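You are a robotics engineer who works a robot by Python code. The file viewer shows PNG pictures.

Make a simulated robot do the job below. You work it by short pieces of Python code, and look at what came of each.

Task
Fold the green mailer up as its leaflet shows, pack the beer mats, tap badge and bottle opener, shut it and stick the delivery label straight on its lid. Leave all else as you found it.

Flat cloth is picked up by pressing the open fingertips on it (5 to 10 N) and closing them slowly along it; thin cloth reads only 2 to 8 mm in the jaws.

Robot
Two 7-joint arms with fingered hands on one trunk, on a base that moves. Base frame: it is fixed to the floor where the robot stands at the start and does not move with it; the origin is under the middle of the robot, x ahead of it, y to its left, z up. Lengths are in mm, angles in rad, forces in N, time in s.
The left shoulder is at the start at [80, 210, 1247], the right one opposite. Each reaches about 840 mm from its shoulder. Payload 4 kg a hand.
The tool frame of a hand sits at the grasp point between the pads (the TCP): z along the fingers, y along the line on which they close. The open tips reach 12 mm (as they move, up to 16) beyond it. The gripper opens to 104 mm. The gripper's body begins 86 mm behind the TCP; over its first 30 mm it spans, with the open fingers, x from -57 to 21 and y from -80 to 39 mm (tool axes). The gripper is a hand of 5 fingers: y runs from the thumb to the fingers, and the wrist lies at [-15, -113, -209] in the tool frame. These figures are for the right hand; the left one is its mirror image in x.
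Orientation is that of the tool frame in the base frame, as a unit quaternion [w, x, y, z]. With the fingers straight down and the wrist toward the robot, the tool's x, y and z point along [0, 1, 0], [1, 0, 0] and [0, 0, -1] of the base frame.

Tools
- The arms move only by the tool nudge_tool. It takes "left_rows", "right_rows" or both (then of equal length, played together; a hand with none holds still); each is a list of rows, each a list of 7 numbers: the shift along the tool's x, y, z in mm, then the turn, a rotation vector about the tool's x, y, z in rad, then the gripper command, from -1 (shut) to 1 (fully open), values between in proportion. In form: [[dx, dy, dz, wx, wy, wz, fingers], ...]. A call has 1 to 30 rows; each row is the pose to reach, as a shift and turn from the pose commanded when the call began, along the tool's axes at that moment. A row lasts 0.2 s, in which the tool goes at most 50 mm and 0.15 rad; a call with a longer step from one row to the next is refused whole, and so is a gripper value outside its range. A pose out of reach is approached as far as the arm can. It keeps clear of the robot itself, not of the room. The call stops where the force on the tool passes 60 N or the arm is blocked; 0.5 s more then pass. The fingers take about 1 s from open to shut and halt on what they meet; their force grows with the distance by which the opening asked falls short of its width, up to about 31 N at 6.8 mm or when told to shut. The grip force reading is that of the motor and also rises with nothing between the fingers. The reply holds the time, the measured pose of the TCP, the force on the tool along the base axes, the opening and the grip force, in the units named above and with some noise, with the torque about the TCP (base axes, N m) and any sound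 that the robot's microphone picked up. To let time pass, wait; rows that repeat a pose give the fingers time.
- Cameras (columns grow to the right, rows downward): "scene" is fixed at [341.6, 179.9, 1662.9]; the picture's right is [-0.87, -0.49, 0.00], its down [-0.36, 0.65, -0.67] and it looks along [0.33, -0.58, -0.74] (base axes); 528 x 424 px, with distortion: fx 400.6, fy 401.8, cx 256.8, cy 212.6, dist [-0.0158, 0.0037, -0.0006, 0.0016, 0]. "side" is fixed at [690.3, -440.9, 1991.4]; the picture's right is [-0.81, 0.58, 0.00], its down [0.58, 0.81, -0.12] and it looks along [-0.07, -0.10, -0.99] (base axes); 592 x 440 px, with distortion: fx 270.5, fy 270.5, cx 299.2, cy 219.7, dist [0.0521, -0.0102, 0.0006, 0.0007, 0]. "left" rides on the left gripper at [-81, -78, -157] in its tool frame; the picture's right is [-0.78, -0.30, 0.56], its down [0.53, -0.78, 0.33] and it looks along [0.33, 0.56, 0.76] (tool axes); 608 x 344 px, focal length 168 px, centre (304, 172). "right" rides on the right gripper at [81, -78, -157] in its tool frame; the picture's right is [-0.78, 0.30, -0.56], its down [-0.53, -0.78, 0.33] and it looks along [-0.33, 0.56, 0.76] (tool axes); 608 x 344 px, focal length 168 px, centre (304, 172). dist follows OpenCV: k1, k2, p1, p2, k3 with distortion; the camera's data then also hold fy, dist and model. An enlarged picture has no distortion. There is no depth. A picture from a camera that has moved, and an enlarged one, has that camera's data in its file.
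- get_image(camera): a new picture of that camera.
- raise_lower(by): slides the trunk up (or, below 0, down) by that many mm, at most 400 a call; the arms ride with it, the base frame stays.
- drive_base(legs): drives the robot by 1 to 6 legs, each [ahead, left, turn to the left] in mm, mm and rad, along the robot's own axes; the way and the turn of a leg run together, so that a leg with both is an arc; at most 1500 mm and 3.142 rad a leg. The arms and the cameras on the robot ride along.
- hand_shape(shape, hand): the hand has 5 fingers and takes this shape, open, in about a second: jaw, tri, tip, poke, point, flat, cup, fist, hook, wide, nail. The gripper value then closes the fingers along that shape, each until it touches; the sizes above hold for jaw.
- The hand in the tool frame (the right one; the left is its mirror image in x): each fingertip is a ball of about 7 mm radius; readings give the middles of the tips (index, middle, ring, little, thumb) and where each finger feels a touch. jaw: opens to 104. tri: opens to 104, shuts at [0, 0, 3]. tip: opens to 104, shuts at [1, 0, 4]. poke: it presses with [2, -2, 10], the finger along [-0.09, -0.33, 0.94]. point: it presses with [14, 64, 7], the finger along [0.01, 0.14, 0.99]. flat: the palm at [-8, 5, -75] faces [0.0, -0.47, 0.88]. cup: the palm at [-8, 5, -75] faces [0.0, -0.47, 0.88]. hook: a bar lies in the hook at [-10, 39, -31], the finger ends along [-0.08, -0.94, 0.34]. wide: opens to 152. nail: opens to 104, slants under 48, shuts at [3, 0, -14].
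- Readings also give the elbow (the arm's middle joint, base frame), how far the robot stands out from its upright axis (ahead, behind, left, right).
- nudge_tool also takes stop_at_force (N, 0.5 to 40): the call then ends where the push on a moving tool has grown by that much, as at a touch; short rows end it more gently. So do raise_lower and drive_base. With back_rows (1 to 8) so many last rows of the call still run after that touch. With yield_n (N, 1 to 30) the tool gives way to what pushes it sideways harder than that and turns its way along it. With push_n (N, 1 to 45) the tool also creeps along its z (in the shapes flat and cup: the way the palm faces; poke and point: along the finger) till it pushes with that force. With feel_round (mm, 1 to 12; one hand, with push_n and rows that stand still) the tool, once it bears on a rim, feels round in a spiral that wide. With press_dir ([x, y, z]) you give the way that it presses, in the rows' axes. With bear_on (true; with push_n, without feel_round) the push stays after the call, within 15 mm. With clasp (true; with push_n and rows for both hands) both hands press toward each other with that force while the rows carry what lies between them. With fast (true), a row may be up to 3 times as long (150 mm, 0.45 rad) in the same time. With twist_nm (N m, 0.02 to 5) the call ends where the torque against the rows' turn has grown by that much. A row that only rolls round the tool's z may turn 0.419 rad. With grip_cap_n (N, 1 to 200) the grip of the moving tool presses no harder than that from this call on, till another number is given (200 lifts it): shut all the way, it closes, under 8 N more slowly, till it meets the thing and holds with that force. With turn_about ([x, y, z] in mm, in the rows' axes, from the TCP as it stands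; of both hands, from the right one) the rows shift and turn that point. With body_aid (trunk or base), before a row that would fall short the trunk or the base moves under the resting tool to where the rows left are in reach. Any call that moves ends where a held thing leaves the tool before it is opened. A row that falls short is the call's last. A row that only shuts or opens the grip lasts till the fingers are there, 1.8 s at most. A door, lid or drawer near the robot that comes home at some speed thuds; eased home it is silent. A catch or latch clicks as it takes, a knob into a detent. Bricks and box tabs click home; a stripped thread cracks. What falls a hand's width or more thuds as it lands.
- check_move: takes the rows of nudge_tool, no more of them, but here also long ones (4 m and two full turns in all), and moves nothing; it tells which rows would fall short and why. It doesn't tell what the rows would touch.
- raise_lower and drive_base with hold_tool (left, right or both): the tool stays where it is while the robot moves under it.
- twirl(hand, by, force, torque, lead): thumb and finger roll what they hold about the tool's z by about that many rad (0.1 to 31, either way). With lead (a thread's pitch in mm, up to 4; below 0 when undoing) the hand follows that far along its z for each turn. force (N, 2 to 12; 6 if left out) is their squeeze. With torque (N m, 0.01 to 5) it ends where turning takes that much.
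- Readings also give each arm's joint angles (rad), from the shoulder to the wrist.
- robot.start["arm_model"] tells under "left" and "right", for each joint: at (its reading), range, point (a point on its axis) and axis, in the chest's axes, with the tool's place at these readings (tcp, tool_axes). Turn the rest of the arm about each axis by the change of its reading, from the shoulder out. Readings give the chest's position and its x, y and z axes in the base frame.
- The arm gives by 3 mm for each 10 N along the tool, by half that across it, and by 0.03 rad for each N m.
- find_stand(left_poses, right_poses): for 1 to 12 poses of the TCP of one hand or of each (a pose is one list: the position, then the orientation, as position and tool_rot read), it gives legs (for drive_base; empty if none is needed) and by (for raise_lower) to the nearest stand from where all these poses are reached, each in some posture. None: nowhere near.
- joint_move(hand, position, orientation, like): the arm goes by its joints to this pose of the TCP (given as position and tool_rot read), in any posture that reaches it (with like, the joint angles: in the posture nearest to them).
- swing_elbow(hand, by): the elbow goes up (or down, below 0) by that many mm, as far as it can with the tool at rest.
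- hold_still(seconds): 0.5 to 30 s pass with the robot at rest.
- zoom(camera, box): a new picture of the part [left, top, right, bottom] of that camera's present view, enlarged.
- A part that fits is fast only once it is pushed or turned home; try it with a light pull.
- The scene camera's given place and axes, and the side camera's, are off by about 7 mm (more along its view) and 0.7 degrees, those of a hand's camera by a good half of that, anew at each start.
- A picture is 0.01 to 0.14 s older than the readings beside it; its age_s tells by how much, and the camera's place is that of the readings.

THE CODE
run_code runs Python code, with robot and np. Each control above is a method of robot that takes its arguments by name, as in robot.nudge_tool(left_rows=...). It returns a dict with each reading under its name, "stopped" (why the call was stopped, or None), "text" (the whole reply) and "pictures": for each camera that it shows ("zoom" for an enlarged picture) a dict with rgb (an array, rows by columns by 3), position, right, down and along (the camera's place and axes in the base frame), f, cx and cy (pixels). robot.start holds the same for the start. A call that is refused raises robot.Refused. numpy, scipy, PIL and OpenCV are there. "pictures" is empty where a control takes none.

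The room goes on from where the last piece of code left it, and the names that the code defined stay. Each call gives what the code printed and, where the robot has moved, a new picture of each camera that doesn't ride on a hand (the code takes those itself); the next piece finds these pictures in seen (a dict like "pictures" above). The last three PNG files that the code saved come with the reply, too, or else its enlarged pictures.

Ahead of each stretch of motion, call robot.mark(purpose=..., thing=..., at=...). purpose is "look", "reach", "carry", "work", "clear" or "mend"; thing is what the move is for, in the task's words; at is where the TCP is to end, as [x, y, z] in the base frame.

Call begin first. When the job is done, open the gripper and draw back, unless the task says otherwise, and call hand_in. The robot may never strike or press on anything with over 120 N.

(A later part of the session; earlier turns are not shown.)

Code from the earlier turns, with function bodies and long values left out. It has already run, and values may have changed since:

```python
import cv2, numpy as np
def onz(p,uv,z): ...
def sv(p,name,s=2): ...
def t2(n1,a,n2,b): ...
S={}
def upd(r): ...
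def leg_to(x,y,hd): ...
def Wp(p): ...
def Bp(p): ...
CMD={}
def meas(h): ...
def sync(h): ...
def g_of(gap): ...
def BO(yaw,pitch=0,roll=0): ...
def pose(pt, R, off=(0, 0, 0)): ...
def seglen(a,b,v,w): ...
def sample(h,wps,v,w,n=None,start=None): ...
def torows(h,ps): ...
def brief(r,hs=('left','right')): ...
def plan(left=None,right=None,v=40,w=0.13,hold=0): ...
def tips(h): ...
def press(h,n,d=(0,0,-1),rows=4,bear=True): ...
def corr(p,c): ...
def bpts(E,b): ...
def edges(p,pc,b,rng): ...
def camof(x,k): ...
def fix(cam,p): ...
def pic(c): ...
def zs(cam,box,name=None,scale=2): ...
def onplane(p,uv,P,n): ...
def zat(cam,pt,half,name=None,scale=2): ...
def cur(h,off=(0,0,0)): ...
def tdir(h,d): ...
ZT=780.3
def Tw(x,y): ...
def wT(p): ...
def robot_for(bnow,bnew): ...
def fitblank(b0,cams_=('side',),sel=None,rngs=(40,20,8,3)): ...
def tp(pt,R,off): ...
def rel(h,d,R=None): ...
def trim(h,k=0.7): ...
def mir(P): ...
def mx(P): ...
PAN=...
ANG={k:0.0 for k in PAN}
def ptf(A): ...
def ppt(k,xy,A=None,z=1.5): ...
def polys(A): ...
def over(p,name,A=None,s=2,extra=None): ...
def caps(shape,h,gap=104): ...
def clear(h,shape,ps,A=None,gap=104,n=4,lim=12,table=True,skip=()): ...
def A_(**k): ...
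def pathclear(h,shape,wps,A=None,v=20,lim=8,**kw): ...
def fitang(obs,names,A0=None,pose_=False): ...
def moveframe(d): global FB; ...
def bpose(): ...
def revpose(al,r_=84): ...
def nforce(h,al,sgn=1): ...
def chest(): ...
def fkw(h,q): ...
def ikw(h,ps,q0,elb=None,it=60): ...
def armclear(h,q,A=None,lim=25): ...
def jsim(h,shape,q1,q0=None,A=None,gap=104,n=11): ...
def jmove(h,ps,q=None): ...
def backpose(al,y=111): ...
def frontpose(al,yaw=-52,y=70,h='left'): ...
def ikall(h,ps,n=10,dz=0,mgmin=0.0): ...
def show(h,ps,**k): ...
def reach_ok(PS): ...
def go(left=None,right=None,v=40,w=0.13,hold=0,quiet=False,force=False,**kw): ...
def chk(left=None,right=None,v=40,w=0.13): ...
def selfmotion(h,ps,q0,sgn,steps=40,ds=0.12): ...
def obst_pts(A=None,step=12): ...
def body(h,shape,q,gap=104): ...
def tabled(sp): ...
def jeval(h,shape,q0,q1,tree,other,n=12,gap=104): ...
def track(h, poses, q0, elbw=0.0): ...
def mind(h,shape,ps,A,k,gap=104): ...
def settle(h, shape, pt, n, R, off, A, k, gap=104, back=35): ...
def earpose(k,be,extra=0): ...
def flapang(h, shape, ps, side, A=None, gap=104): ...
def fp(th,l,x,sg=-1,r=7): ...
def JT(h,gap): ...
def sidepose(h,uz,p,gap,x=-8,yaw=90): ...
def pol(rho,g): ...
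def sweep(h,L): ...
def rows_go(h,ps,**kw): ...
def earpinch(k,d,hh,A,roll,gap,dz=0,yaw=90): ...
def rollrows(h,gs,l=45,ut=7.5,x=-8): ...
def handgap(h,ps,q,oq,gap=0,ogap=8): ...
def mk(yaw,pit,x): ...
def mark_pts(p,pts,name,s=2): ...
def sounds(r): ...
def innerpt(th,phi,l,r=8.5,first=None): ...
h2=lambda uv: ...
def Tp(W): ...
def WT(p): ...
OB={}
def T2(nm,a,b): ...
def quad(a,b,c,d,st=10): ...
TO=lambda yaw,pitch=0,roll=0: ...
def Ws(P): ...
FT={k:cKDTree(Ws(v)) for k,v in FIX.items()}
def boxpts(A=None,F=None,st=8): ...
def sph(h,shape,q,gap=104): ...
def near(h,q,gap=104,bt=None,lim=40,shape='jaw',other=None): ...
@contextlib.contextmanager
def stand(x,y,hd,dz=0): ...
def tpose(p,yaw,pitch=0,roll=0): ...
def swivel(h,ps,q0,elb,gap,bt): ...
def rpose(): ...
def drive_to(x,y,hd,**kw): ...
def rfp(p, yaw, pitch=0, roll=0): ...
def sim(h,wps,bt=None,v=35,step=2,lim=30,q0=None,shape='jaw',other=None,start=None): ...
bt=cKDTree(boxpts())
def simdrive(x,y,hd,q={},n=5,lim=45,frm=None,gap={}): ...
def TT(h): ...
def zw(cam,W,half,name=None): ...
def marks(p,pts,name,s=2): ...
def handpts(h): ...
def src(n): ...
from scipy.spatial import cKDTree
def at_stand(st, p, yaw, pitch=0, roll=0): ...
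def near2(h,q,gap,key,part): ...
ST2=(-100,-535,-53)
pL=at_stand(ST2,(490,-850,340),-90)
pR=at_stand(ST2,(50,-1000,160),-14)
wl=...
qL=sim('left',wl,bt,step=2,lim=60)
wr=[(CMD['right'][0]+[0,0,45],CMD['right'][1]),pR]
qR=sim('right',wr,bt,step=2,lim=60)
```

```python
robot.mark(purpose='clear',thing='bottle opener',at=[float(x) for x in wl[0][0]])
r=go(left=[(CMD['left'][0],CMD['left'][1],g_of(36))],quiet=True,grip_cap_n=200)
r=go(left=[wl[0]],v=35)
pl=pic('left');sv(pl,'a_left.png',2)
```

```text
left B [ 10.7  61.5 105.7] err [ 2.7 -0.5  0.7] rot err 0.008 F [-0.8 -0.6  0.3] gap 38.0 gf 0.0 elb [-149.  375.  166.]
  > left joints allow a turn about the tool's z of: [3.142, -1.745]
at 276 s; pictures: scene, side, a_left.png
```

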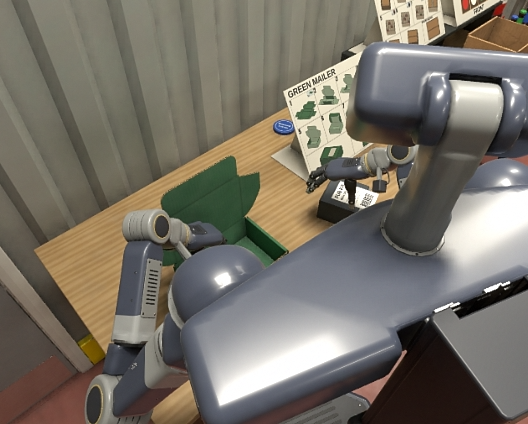

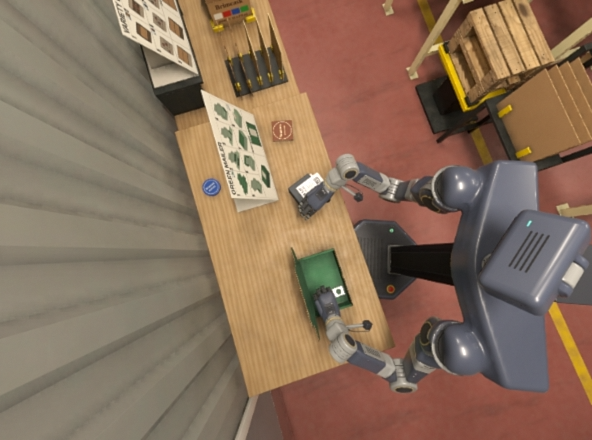

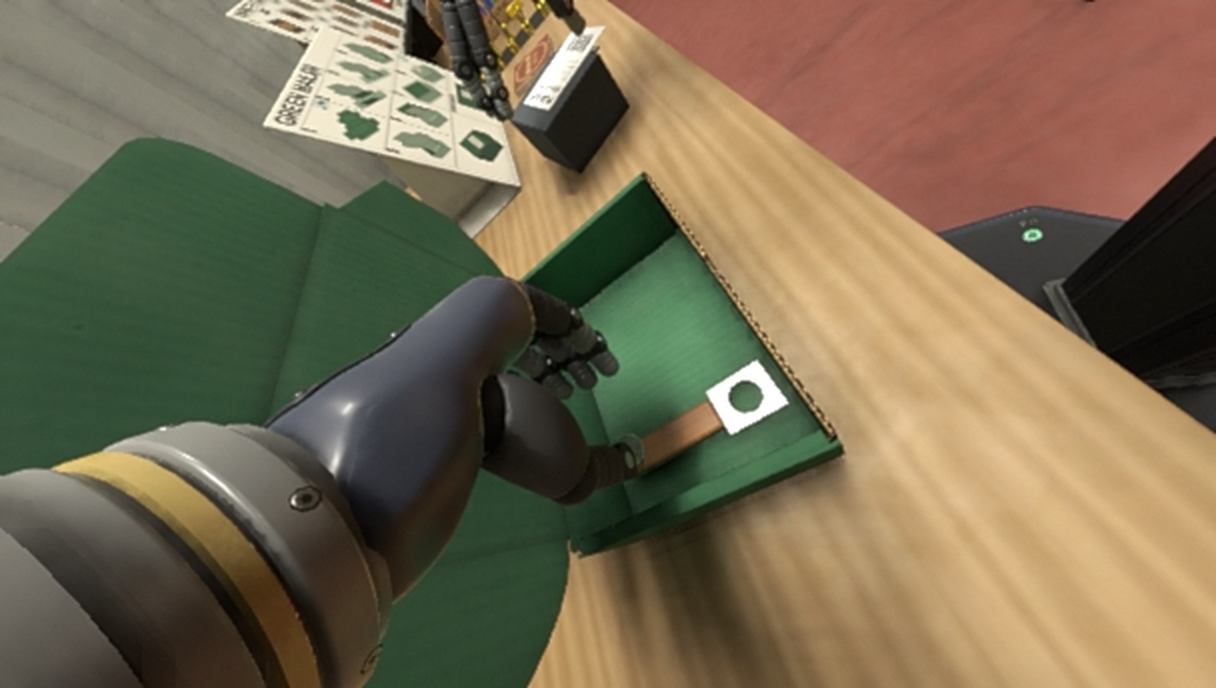

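```python
robot.mark(purpose='reach',thing='tap badge and beer mats',at=[float(x) for x in WT((552,-895,11))])
r=go(left=wl[1:],right=wr,v=45)
print(near('left',S['left_joint angles'],104,bt,90),'|',near('right',S['right_joint angles'],104,bt,90))
simdrive(*ST2,n=6,lim=80,gap={'left':104})
```

```text
left B [265.   87.1 338.4] err [-1.7 -3.  -1.6] rot err 0.010 F [ 0.2  0.3 -0.6] gap 103.1 gf 0.1 elb [ 19. 350. 381.]
right B [ -25.3 -269.6  156.7] err [ 2.9 -0.3 -3.3] rot err 0.002 F [ 0.9 -0.  -0.3] gap 102.2 gf 0.0 elb [-323. -309.  135.]
  > left joints allow a turn about the tool's z of: [0.873, -2.269]
  > right joints allow a turn about the tool's z of: [4.014, -3.142]
 | box:84(idx1) printer:85(th2)
[-199. -301.  -22.] L  | R 
[-179. -348.  -28.] L  | R label:73(th2) printer:75(th2)
[-159. -395.  -34.] L box:57(elbow) | R label:71(th2) printer:76(mid2)
[-139. -442.  -40.] L box:43(elbow) | R 
[-120. -488.  -47.] L box:46(upper) | R 
[-100. -535.  -53.] L box:61(upper) | R
at 280 s; pictures: scene, side
```

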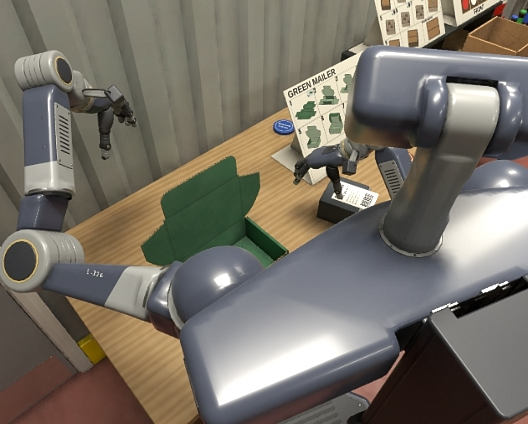

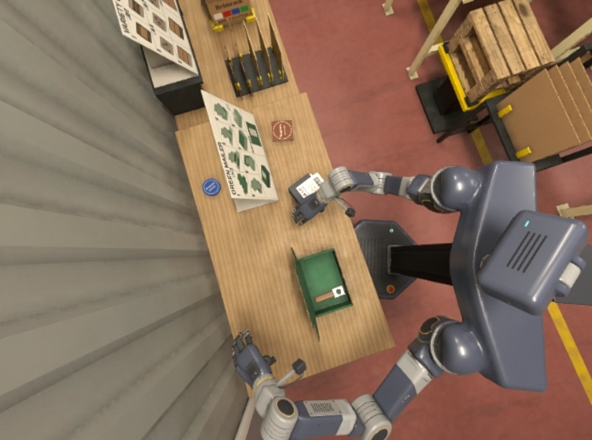

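```python
r=drive_to(*ST2)
print(Tp(meas('left')[0]).round(0),Tp(meas('right')[0]).round(0),S['chest position'])
pl=pic('left');pr=pic('right')
marks(pl,[(OB['badge'],(255,0,0))]+[(OB[k],(0,255,0)) for k in('fTL','foot','fBL')],'a_left.png')
marks(pr,[(OB[k],(0,255,0)) for k in('mFR','mFL','mNL','mNR')],'a_right.png')
```

```text
leg [ 222.7  -127.81   -0.55] stopped None robot [ -96.  -535.8  -53.6] []
left B [ 288.7 -506.8  337.6] err [-3.  -1.6 -1.6] rot err 0.008 F [-1.   0.2 -0.7] gap 103.1 gf 0.0 elb [ 219. -154.  383.]
right B [-144.2 -657.5  156.7] err [ 2.3 -1.8 -3.3] rot err 0.002 F [-0.2 -0.4 -0.2] gap 102.2 gf 0.0 elb [-423. -534.  135.]
[ 487. -859.  338.] [   54. -1007.   157.] [334.0, -387.3, 1176.1]
at 282 s; pictures: scene, side, a_left.png, a_right.png
```

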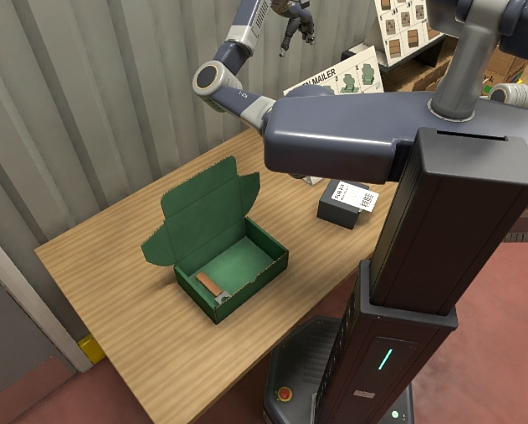

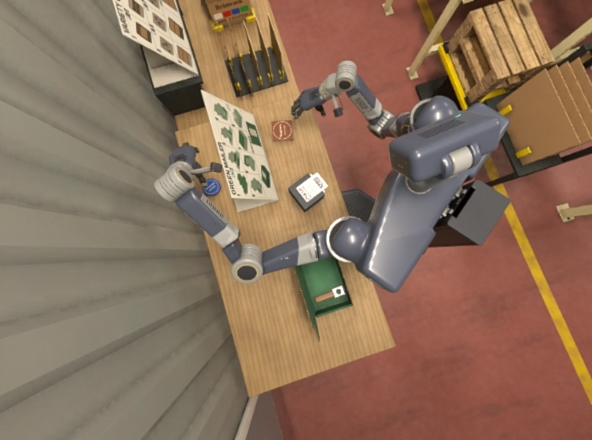

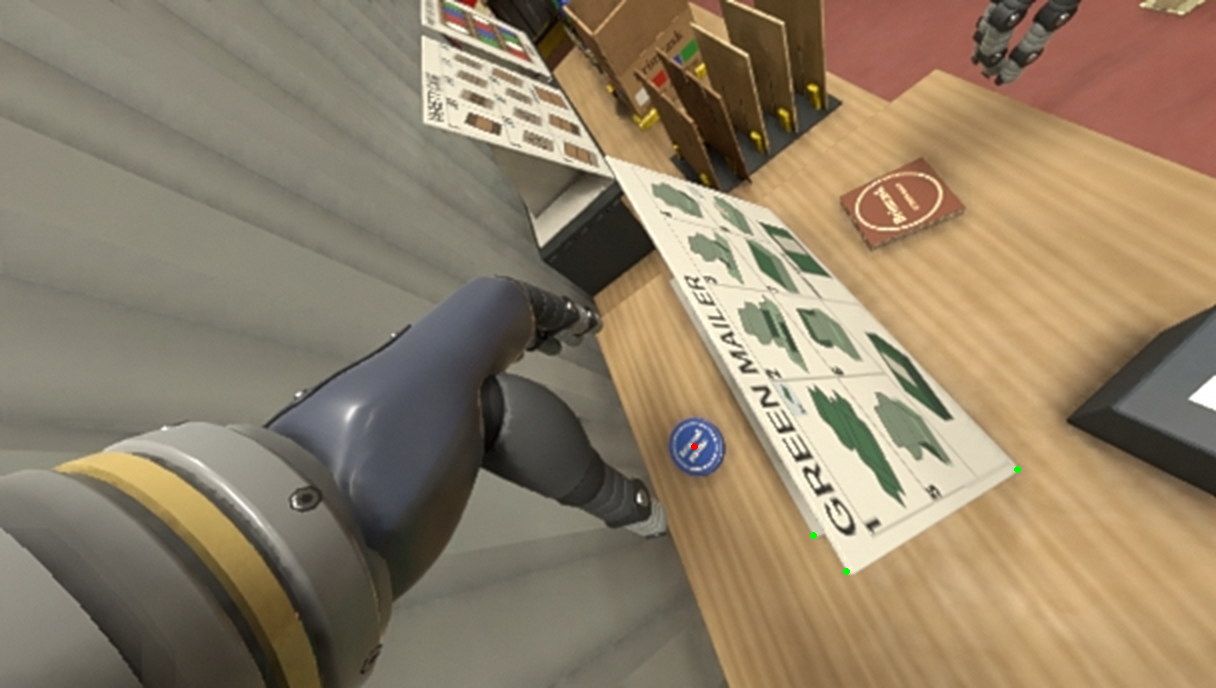

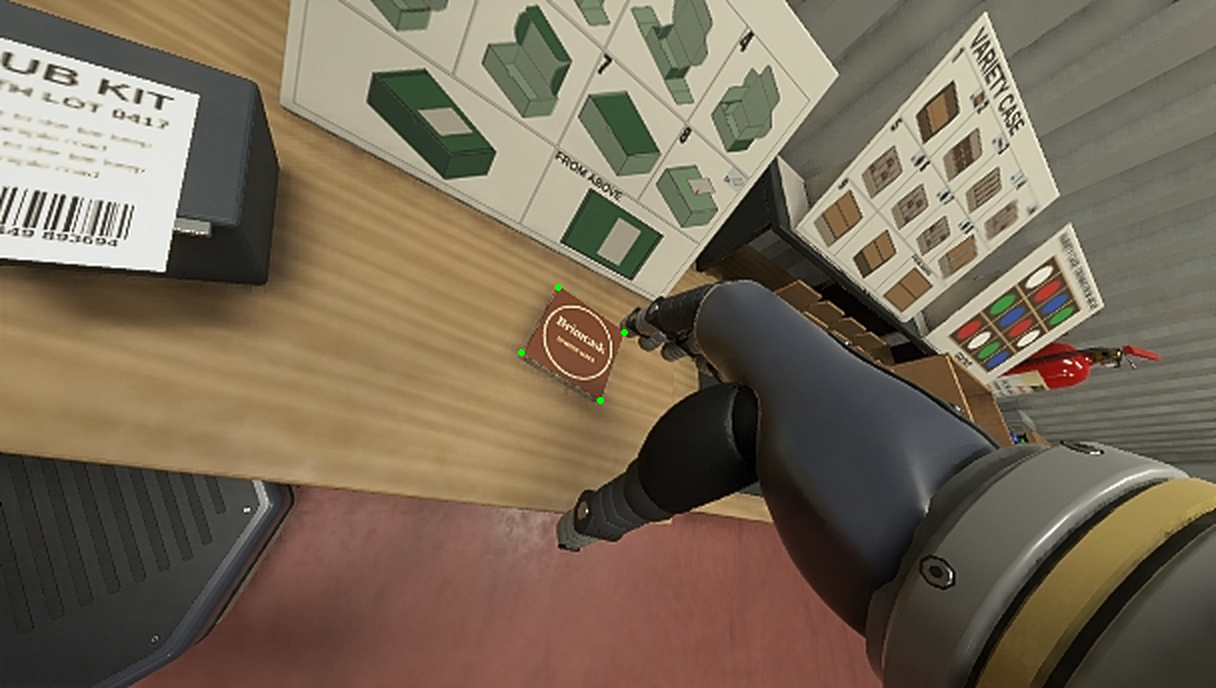

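```python
z1=zs('right',[170,0,400,150],'a_leaf.png',2)
z2=zs('scene',[130,140,310,330],'a_box.png',2)
z3=zs('scene',[305,165,395,235],'a_lab.png',2)
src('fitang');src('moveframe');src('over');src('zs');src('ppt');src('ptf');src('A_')
print(ANG);print({k:(v[0],np.array(v[1]).tolist(),v[2:]) for k,v in PAN.items()})
```

```text
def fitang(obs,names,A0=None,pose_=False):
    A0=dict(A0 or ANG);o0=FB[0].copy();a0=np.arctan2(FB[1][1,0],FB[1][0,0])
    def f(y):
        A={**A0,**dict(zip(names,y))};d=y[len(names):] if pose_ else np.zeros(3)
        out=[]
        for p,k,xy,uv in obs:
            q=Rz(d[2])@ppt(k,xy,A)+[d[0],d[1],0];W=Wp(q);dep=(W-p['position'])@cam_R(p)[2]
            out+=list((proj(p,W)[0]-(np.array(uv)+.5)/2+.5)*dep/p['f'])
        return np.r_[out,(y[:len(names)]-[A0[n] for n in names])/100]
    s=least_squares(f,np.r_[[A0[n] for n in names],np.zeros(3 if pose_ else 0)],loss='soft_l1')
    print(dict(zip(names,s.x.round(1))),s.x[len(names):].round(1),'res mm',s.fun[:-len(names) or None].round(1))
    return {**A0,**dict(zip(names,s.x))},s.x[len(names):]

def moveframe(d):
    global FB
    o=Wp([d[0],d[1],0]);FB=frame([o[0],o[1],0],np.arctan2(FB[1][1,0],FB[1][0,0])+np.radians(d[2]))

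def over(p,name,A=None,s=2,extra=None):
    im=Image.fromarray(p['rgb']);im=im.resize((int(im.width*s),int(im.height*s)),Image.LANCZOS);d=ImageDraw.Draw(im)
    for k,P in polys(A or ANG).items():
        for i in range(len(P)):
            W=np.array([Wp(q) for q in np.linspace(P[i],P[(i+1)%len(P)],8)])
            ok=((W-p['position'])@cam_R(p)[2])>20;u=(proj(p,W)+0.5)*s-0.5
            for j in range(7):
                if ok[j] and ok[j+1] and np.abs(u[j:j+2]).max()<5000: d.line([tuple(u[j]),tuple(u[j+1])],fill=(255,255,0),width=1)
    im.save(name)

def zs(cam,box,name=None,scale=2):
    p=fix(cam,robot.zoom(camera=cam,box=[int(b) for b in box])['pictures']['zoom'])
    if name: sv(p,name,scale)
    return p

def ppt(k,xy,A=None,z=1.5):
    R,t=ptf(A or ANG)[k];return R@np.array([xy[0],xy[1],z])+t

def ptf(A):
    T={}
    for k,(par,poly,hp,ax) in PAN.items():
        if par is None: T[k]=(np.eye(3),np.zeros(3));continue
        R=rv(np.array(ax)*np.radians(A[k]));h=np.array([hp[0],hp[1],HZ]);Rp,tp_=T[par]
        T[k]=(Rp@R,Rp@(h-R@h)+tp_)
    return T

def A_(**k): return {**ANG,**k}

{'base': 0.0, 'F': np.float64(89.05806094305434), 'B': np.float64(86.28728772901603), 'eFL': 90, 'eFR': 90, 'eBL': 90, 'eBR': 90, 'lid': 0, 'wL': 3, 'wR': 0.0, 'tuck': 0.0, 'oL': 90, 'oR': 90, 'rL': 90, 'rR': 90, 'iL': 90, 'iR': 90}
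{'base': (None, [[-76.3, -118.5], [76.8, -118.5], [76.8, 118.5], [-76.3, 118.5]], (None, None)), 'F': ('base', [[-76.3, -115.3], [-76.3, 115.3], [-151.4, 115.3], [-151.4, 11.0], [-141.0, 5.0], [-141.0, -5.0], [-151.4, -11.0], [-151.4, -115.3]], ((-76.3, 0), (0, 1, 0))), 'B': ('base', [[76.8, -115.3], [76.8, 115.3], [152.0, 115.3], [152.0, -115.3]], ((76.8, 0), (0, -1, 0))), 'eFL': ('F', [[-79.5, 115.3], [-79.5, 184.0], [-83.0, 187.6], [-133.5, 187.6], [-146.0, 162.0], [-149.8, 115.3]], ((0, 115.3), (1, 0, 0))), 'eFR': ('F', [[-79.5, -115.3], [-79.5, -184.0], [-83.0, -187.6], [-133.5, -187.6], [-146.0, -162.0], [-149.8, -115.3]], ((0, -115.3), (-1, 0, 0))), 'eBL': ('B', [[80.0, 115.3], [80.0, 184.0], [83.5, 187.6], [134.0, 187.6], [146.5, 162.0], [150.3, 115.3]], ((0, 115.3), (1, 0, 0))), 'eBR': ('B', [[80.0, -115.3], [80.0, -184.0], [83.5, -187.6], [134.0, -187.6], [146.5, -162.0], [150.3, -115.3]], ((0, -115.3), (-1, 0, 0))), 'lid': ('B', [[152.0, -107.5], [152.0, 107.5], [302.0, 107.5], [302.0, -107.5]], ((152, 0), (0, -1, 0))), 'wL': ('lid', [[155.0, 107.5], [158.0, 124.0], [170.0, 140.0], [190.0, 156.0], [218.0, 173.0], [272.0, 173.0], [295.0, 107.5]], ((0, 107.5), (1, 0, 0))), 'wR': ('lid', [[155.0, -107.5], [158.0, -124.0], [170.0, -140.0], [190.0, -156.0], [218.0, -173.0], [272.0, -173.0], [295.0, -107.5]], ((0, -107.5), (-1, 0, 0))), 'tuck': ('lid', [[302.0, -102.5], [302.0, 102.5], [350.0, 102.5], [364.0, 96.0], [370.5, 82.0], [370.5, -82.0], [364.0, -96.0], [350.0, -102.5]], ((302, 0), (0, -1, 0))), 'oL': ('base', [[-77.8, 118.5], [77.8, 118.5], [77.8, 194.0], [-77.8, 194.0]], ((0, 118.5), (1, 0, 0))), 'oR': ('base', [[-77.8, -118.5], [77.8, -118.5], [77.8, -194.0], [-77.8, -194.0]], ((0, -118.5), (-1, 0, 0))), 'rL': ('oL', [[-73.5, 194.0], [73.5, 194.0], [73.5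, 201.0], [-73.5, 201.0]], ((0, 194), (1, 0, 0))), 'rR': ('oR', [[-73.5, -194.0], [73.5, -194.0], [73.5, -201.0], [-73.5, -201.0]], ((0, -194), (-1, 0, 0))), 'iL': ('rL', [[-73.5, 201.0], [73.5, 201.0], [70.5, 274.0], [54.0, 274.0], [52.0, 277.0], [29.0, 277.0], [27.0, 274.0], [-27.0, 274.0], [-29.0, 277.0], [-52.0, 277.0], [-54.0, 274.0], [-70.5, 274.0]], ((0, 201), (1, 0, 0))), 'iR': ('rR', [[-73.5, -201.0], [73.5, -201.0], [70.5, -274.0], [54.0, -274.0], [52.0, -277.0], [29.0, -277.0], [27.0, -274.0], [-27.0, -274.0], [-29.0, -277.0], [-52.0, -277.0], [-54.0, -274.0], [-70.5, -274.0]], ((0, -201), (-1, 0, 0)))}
at 282 s; pictures: a_leaf.png, a_box.png, a_lab.png
```

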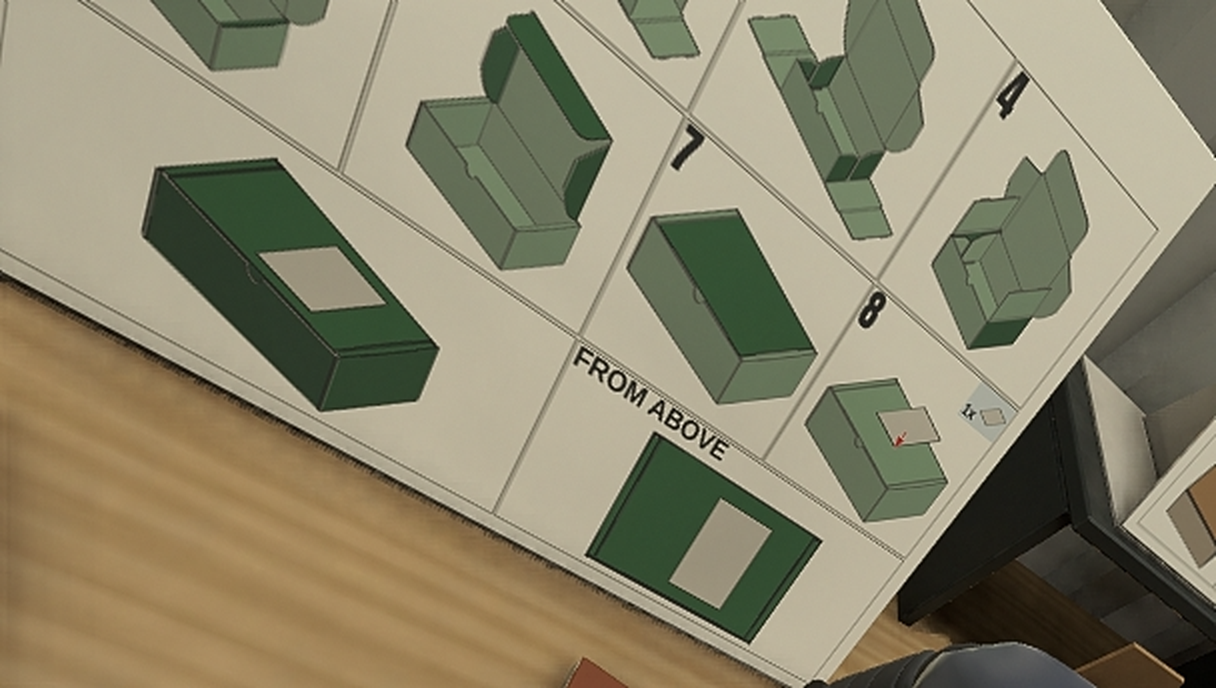

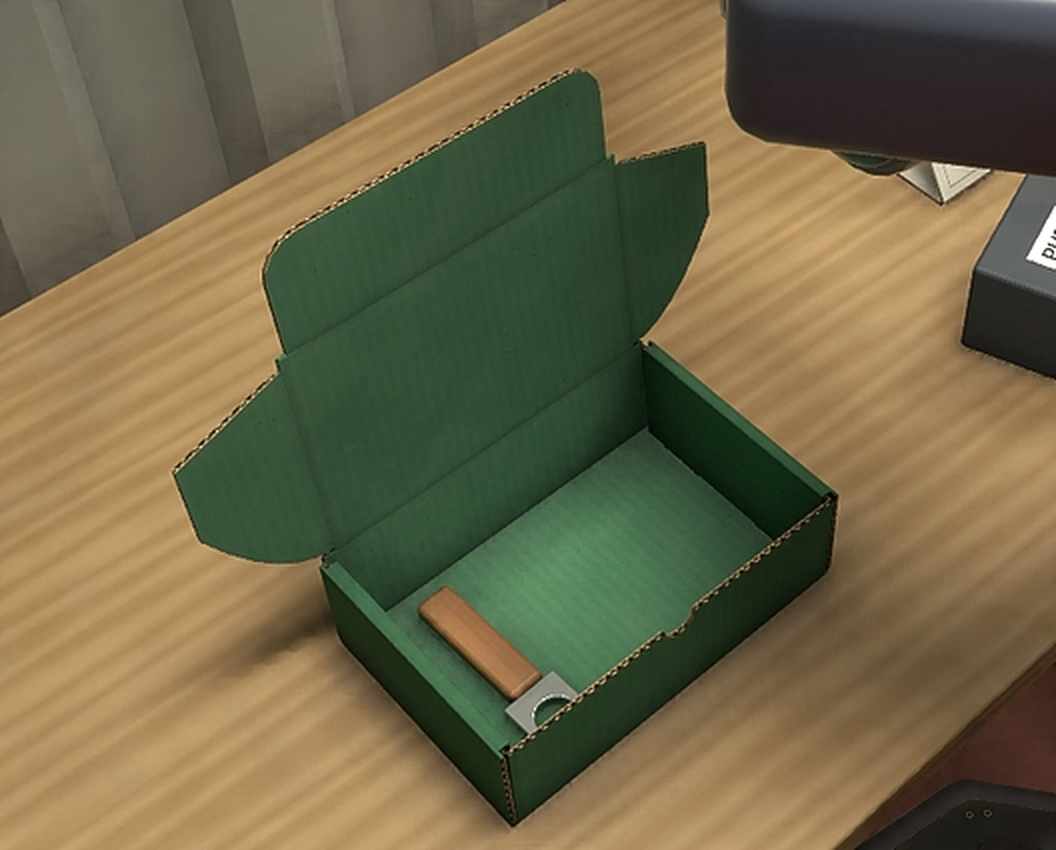

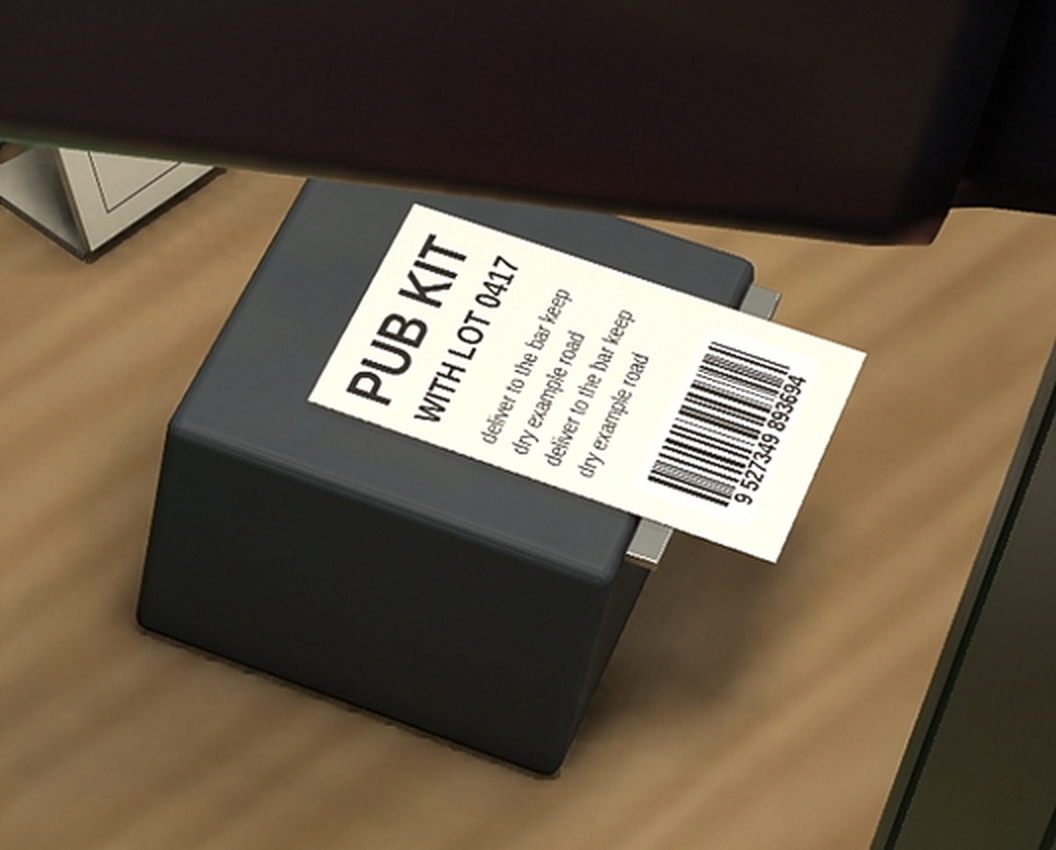

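```python
obs=[(z2,'base',(-77.5,119.5),(514,823)),(z2,'base',(-77.5,-119.5),(829,569)),(z2,'base',(77.5,119.5),(337,638)),
(z2,'wL',(272,173),(173,472)),(z2,'wL',(218,173),(198,541)),(z2,'wR',(272,-173),(704,143)),(z2,'wR',(218,-173),(708,214)),(z2,'lid',(302,107.5),(277,358)),(z2,'lid',(302,-107.5),(613,157))]
A1,d=fitang(obs,['lid','wL','wR'],ANG,True)
over(z2,'a_box.png')
z4=zat('side',(0,0,60),70);over(z4,'a_side.png')
wl=[tpose((545,-880,290),-90),tpose((562,-892,190),-90),tpose((562,-895,150),-90)]
q2=sim('left',wl+[tpose((562,-895,85),-90),tpose((552,-895,36),-90),tpose((552,-895,11),-90)],bt,step=2,lim=70)
wr=[tpose((150,-1042,85),-14),tpose((166,-1048,45),-14)]
q3=sim('right',wr,bt,step=2,lim=70)
```

```text
{'lid': np.float64(0.6), 'wL': np.float64(-1.2), 'wR': np.float64(1.4)} [ 2.4  4.6 -0.1] res mm [-2.2  1.2 -1.6 -0.1  1.   0.8  0.2 -0.3  0.8 -0.5  0.6 -0.1 -0.2 -0.4  0.1  1.  -0.3 -1.3]
  [ 514. -867.  318.] e0 m0.51 elb [ 420. -518.  377.] box:66(upper) wall:69(wrist)
  [ 549. -882.  269.] e0 m0.60 elb [ 416. -535.  362.] wall:35(wrist) box:64(upper)
  [ 559. -890.  205.] e0 m0.71 elb [ 410. -539.  332.] wall:25(wrist) box:53(upper)
  [ 562. -895.  141.] e0 m0.69 elb [ 401. -542.  303.] wall:21(wrist) leaflet:38(cam) box:44(upper)
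  [ 560. -895.   75.] e0 m0.62 elb [ 390. -545.  275.] leaflet:23(cam) wall:23(wrist) box:38(upper) table:64(mid2)
  [ 552. -895.   11.] e0 m0.53 elb [ 375. -552.  250.] table:-0(mid2) leaflet:24(cam) wall:32(wrist) box:35(upper)
  [   78. -1015.   140.] e0 m0.33 elb [-216. -885.  138.] 
  [  130. -1035.   100.] e0 m0.53 elb [-199. -893.  144.] 
  [  166. -1048.    45.] e0 m0.73 elb [-187. -891.  143.] table:34(mid2) leaflet:56(idx2)
at 282 s; pictures: a_box.png, a_side.png
```

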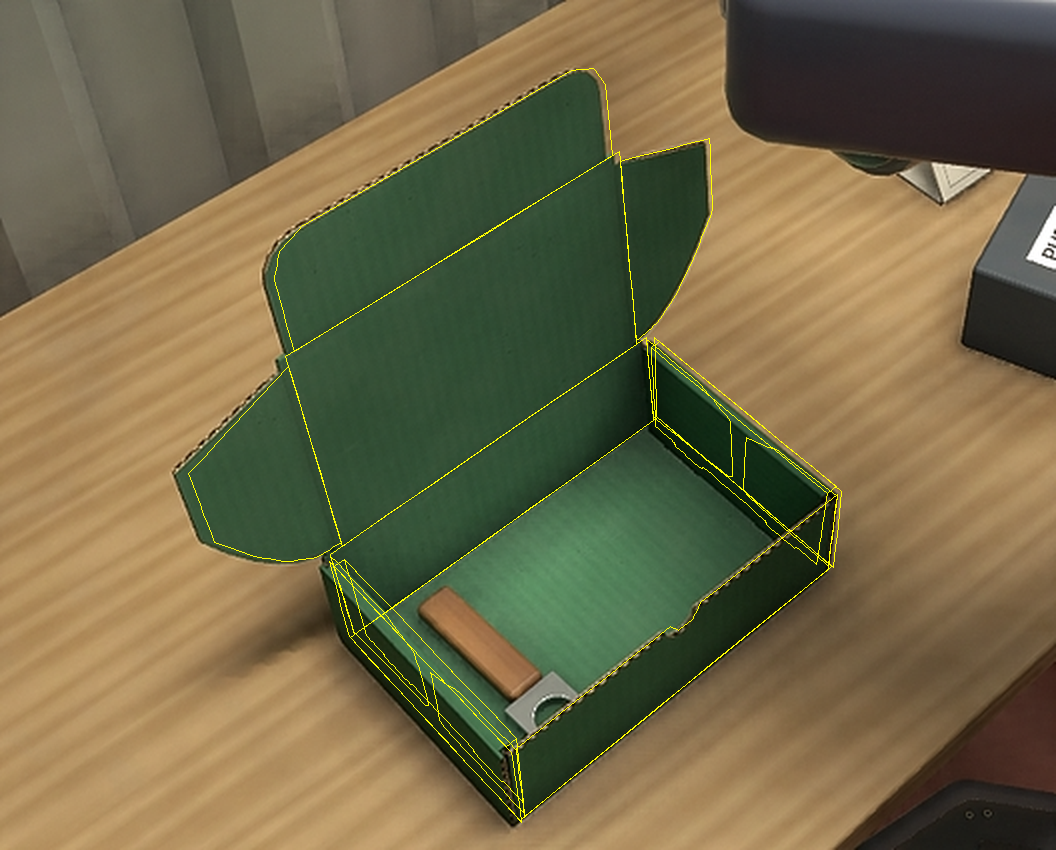

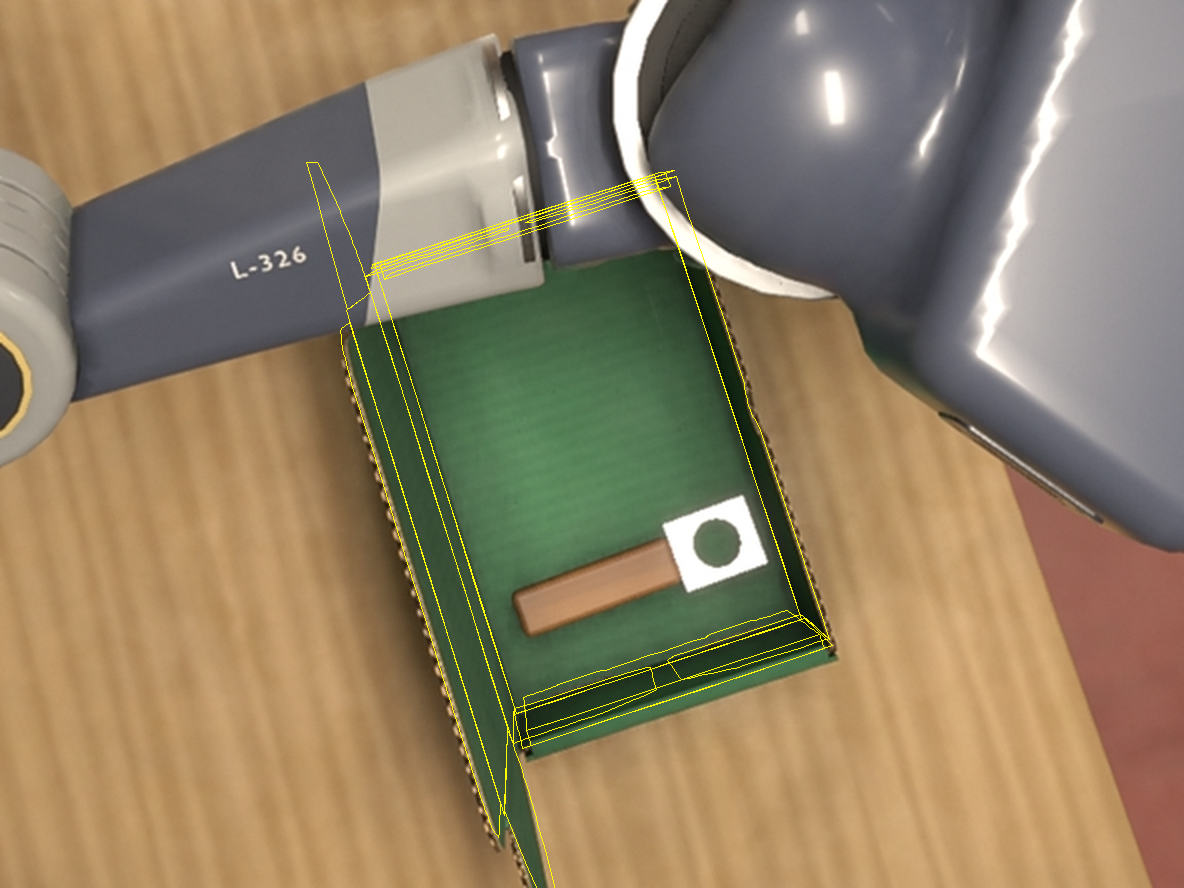

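```python
moveframe([1.4,4.6,-0.1]);ANG.update(wL=0,wR=0.5);bt=cKDTree(boxpts())
r=go(left=wl,right=wr,v=35)
print(near('left',S['left_joint angles'],104,bt,90),S['chest position'])
pl=pic('left');pr=pic('right')
marks(pl,[(OB['badge'],(255,0,0))]+[(OB[k],(0,255,0)) for k in('fTL','foot','fBL')],'a_left.png')
marks(pr,[(OB[k],(0,255,0)) for k in('mFR','mFL','mNL','mNR')]+[(WT((t[0],t[1],12)),(255,0,0)) for t in TT('right')],'a_right.png')
zw('side',WT((520,-800,200)),90,'a_side.png')
```

```text
left B [ 363.7 -549.5  149.5] err [ 0.7 -3.4 -0.5] rot err 0.010 F [ 0.7 -0.3 -0.2] gap 103.1 gf 0.1 elb [ 201. -196.  308.]
right B [ -29.4 -703.4   38.5] err [ 2.4 -1.2 -6.5] rot err 0.005 F [0.  0.2 0.6] gap 102.2 gf 0.0 elb [-383. -542.  140.]
  > left joints allow a turn about the tool's z of: [0.349, -2.269]
  > right joints allow a turn about the tool's z of: [2.793, -1.745]
wall:22(wrist) leaflet:45(cam) box:50(upper) [333.9, -387.9, 1176.4]
at 284 s; pictures: scene, side, a_left.png, a_right.png, a_side.png
```

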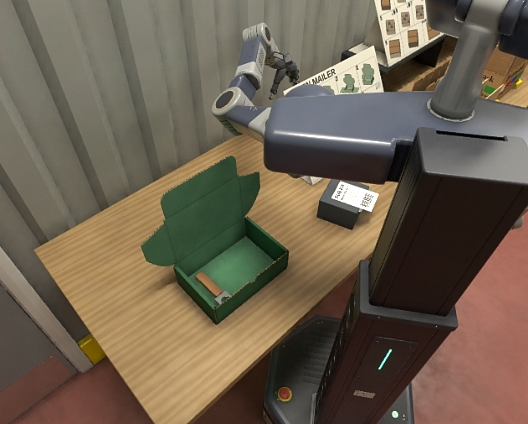

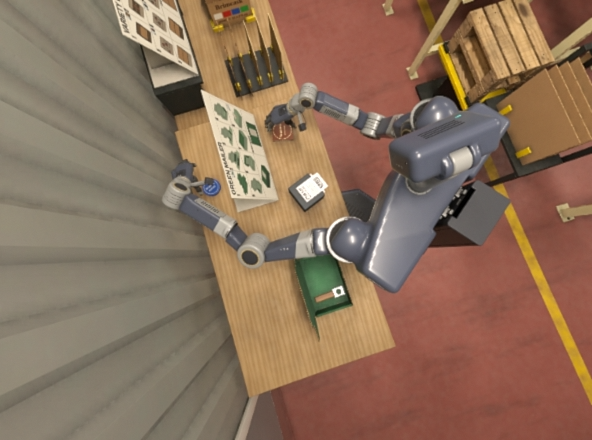

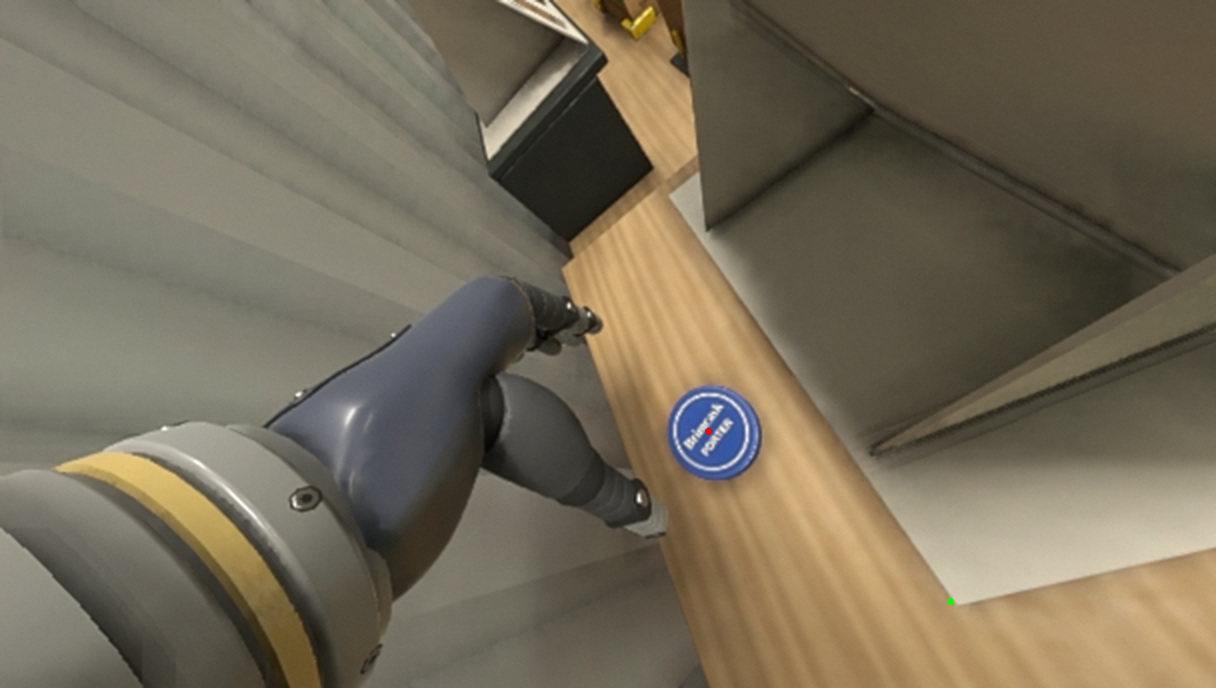

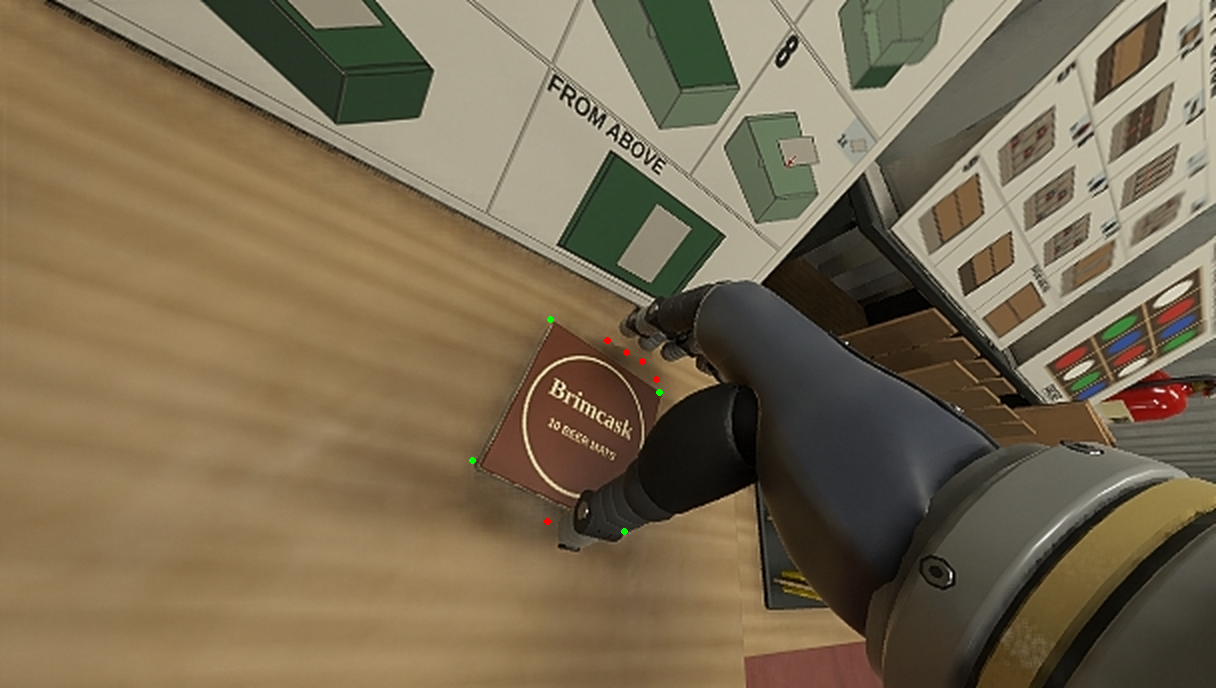

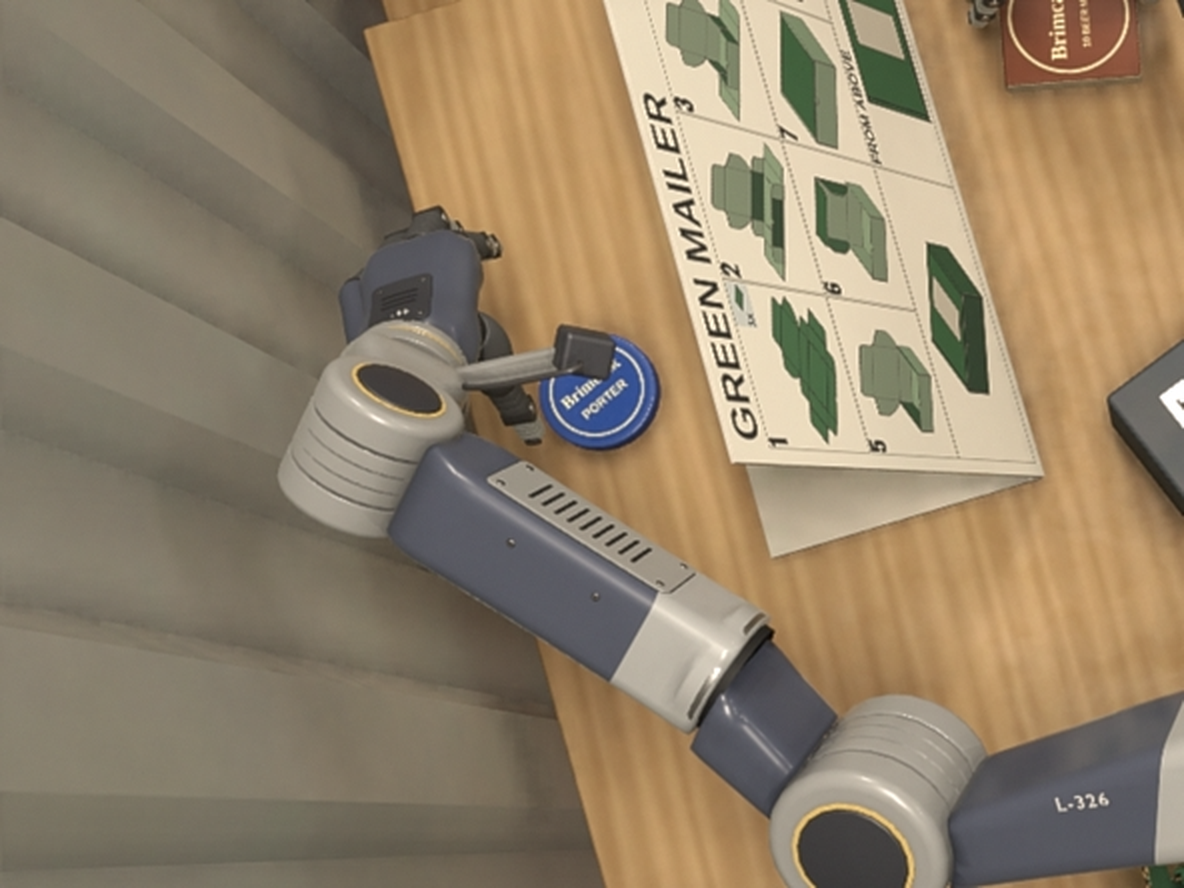

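```python
trim('right',0.9);trim('left',0.9)
zb=zs('left',[316,185,396,245],'a_left.png');zm=zs('right',[215,145,365,275],'a_right.png')
print(Tp(onz(pl,h2((712,431)),ZT+11)))
for uv in[(553,319),(478,467),(661,392),(567,509)]: print(Tp(onz(pr,h2(uv),ZT+14)).round(1))
print(TT('right').round(1))
```

```text
[ 549.33 -894.13   11.  ]
[  223.8 -1014.3    14. ]
[ 130.7 -993.    14. ]
[  201.2 -1106.6    14. ]
[  117.6 -1044.     14. ]
[[  225.9 -1056.9    36.1]
 [  222.7 -1074.2    34.5]
 [  220.3 -1089.6    38.5]
 [  210.5 -1103.9    56. ]
 [  110.8 -1034.9    36.7]]
at 284 s; pictures: a_left.png, a_right.png
```

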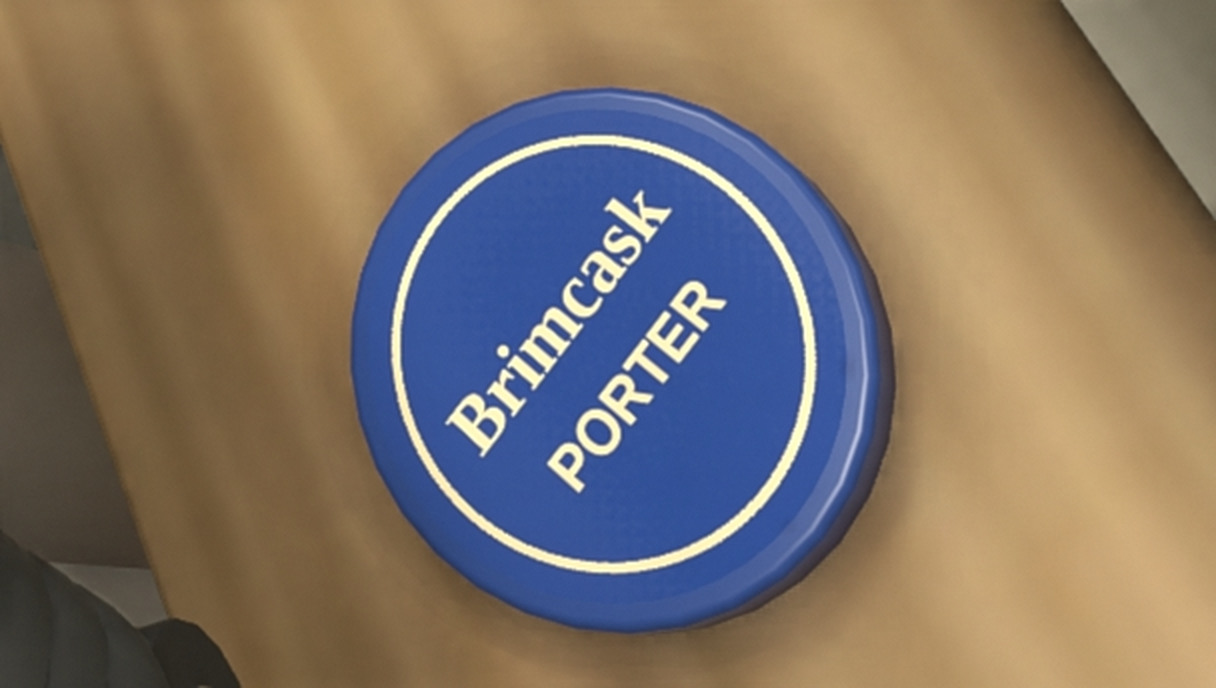

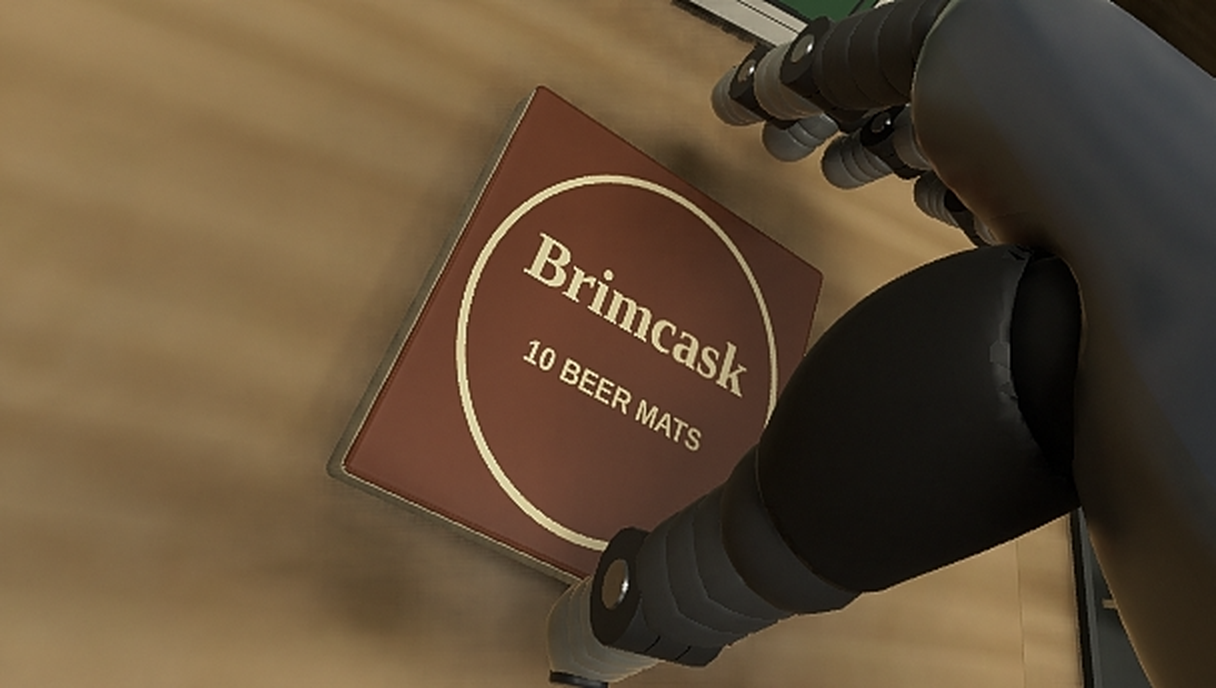

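```python
wl=[tpose((562,-895,90),-90),tpose((549,-894,36),-90),tpose((548.5,-894,12),-90)]
wr=[tpose((166.3,-1048,32),-14),tpose((166.3,-1048,12),-14)]
r=go(left=wl,right=wr,v=25,stop_at_force=4)
print(TT('left').round(1),TT('right').round(1))
print(near('left',S['left_joint angles'],104,bt,60))
pl=pic('left');pr=pic('right');sv(pl,'a_left.png');sv(pr,'a_right.png')
```

```text
left B [ 346.8 -543.2   12.1] err [-2.7  2.   0.1] rot err 0.010 F [ 0.2 -0.7  0. ] gap 103.1 gf 0.0 elb [ 170. -196.  243.]
right B [ -30.2 -700.7   12.6] err [1.3 1.5 0.6] rot err 0.005 F [-0.5 -0.3  0. ] gap 102.2 gf 0.1 elb [-390. -531.  134.]
  > left joints allow a turn about the tool's z of: [0.349, -2.269]
  > right joints allow a turn about the tool's z of: [2.793, -1.571]
[[ 539.3 -948.     8.8]
 [ 556.2 -951.2    8.5]
 [ 572.4 -952.2   12.3]
 [ 588.6 -949.    31. ]
 [ 547.  -832.1   10. ]] [[  225.1 -1054.3    10.2]
 [  221.9 -1071.5     8.6]
 [  219.5 -1087.     12.6]
 [  209.7 -1101.2    30.1]
 [  109.9 -1032.2    10.8]]
table:3(mid2) leaflet:24(cam) box:31(upper) wall:37(wrist)
at 291 s; pictures: scene, side, a_left.png, a_right.png
```

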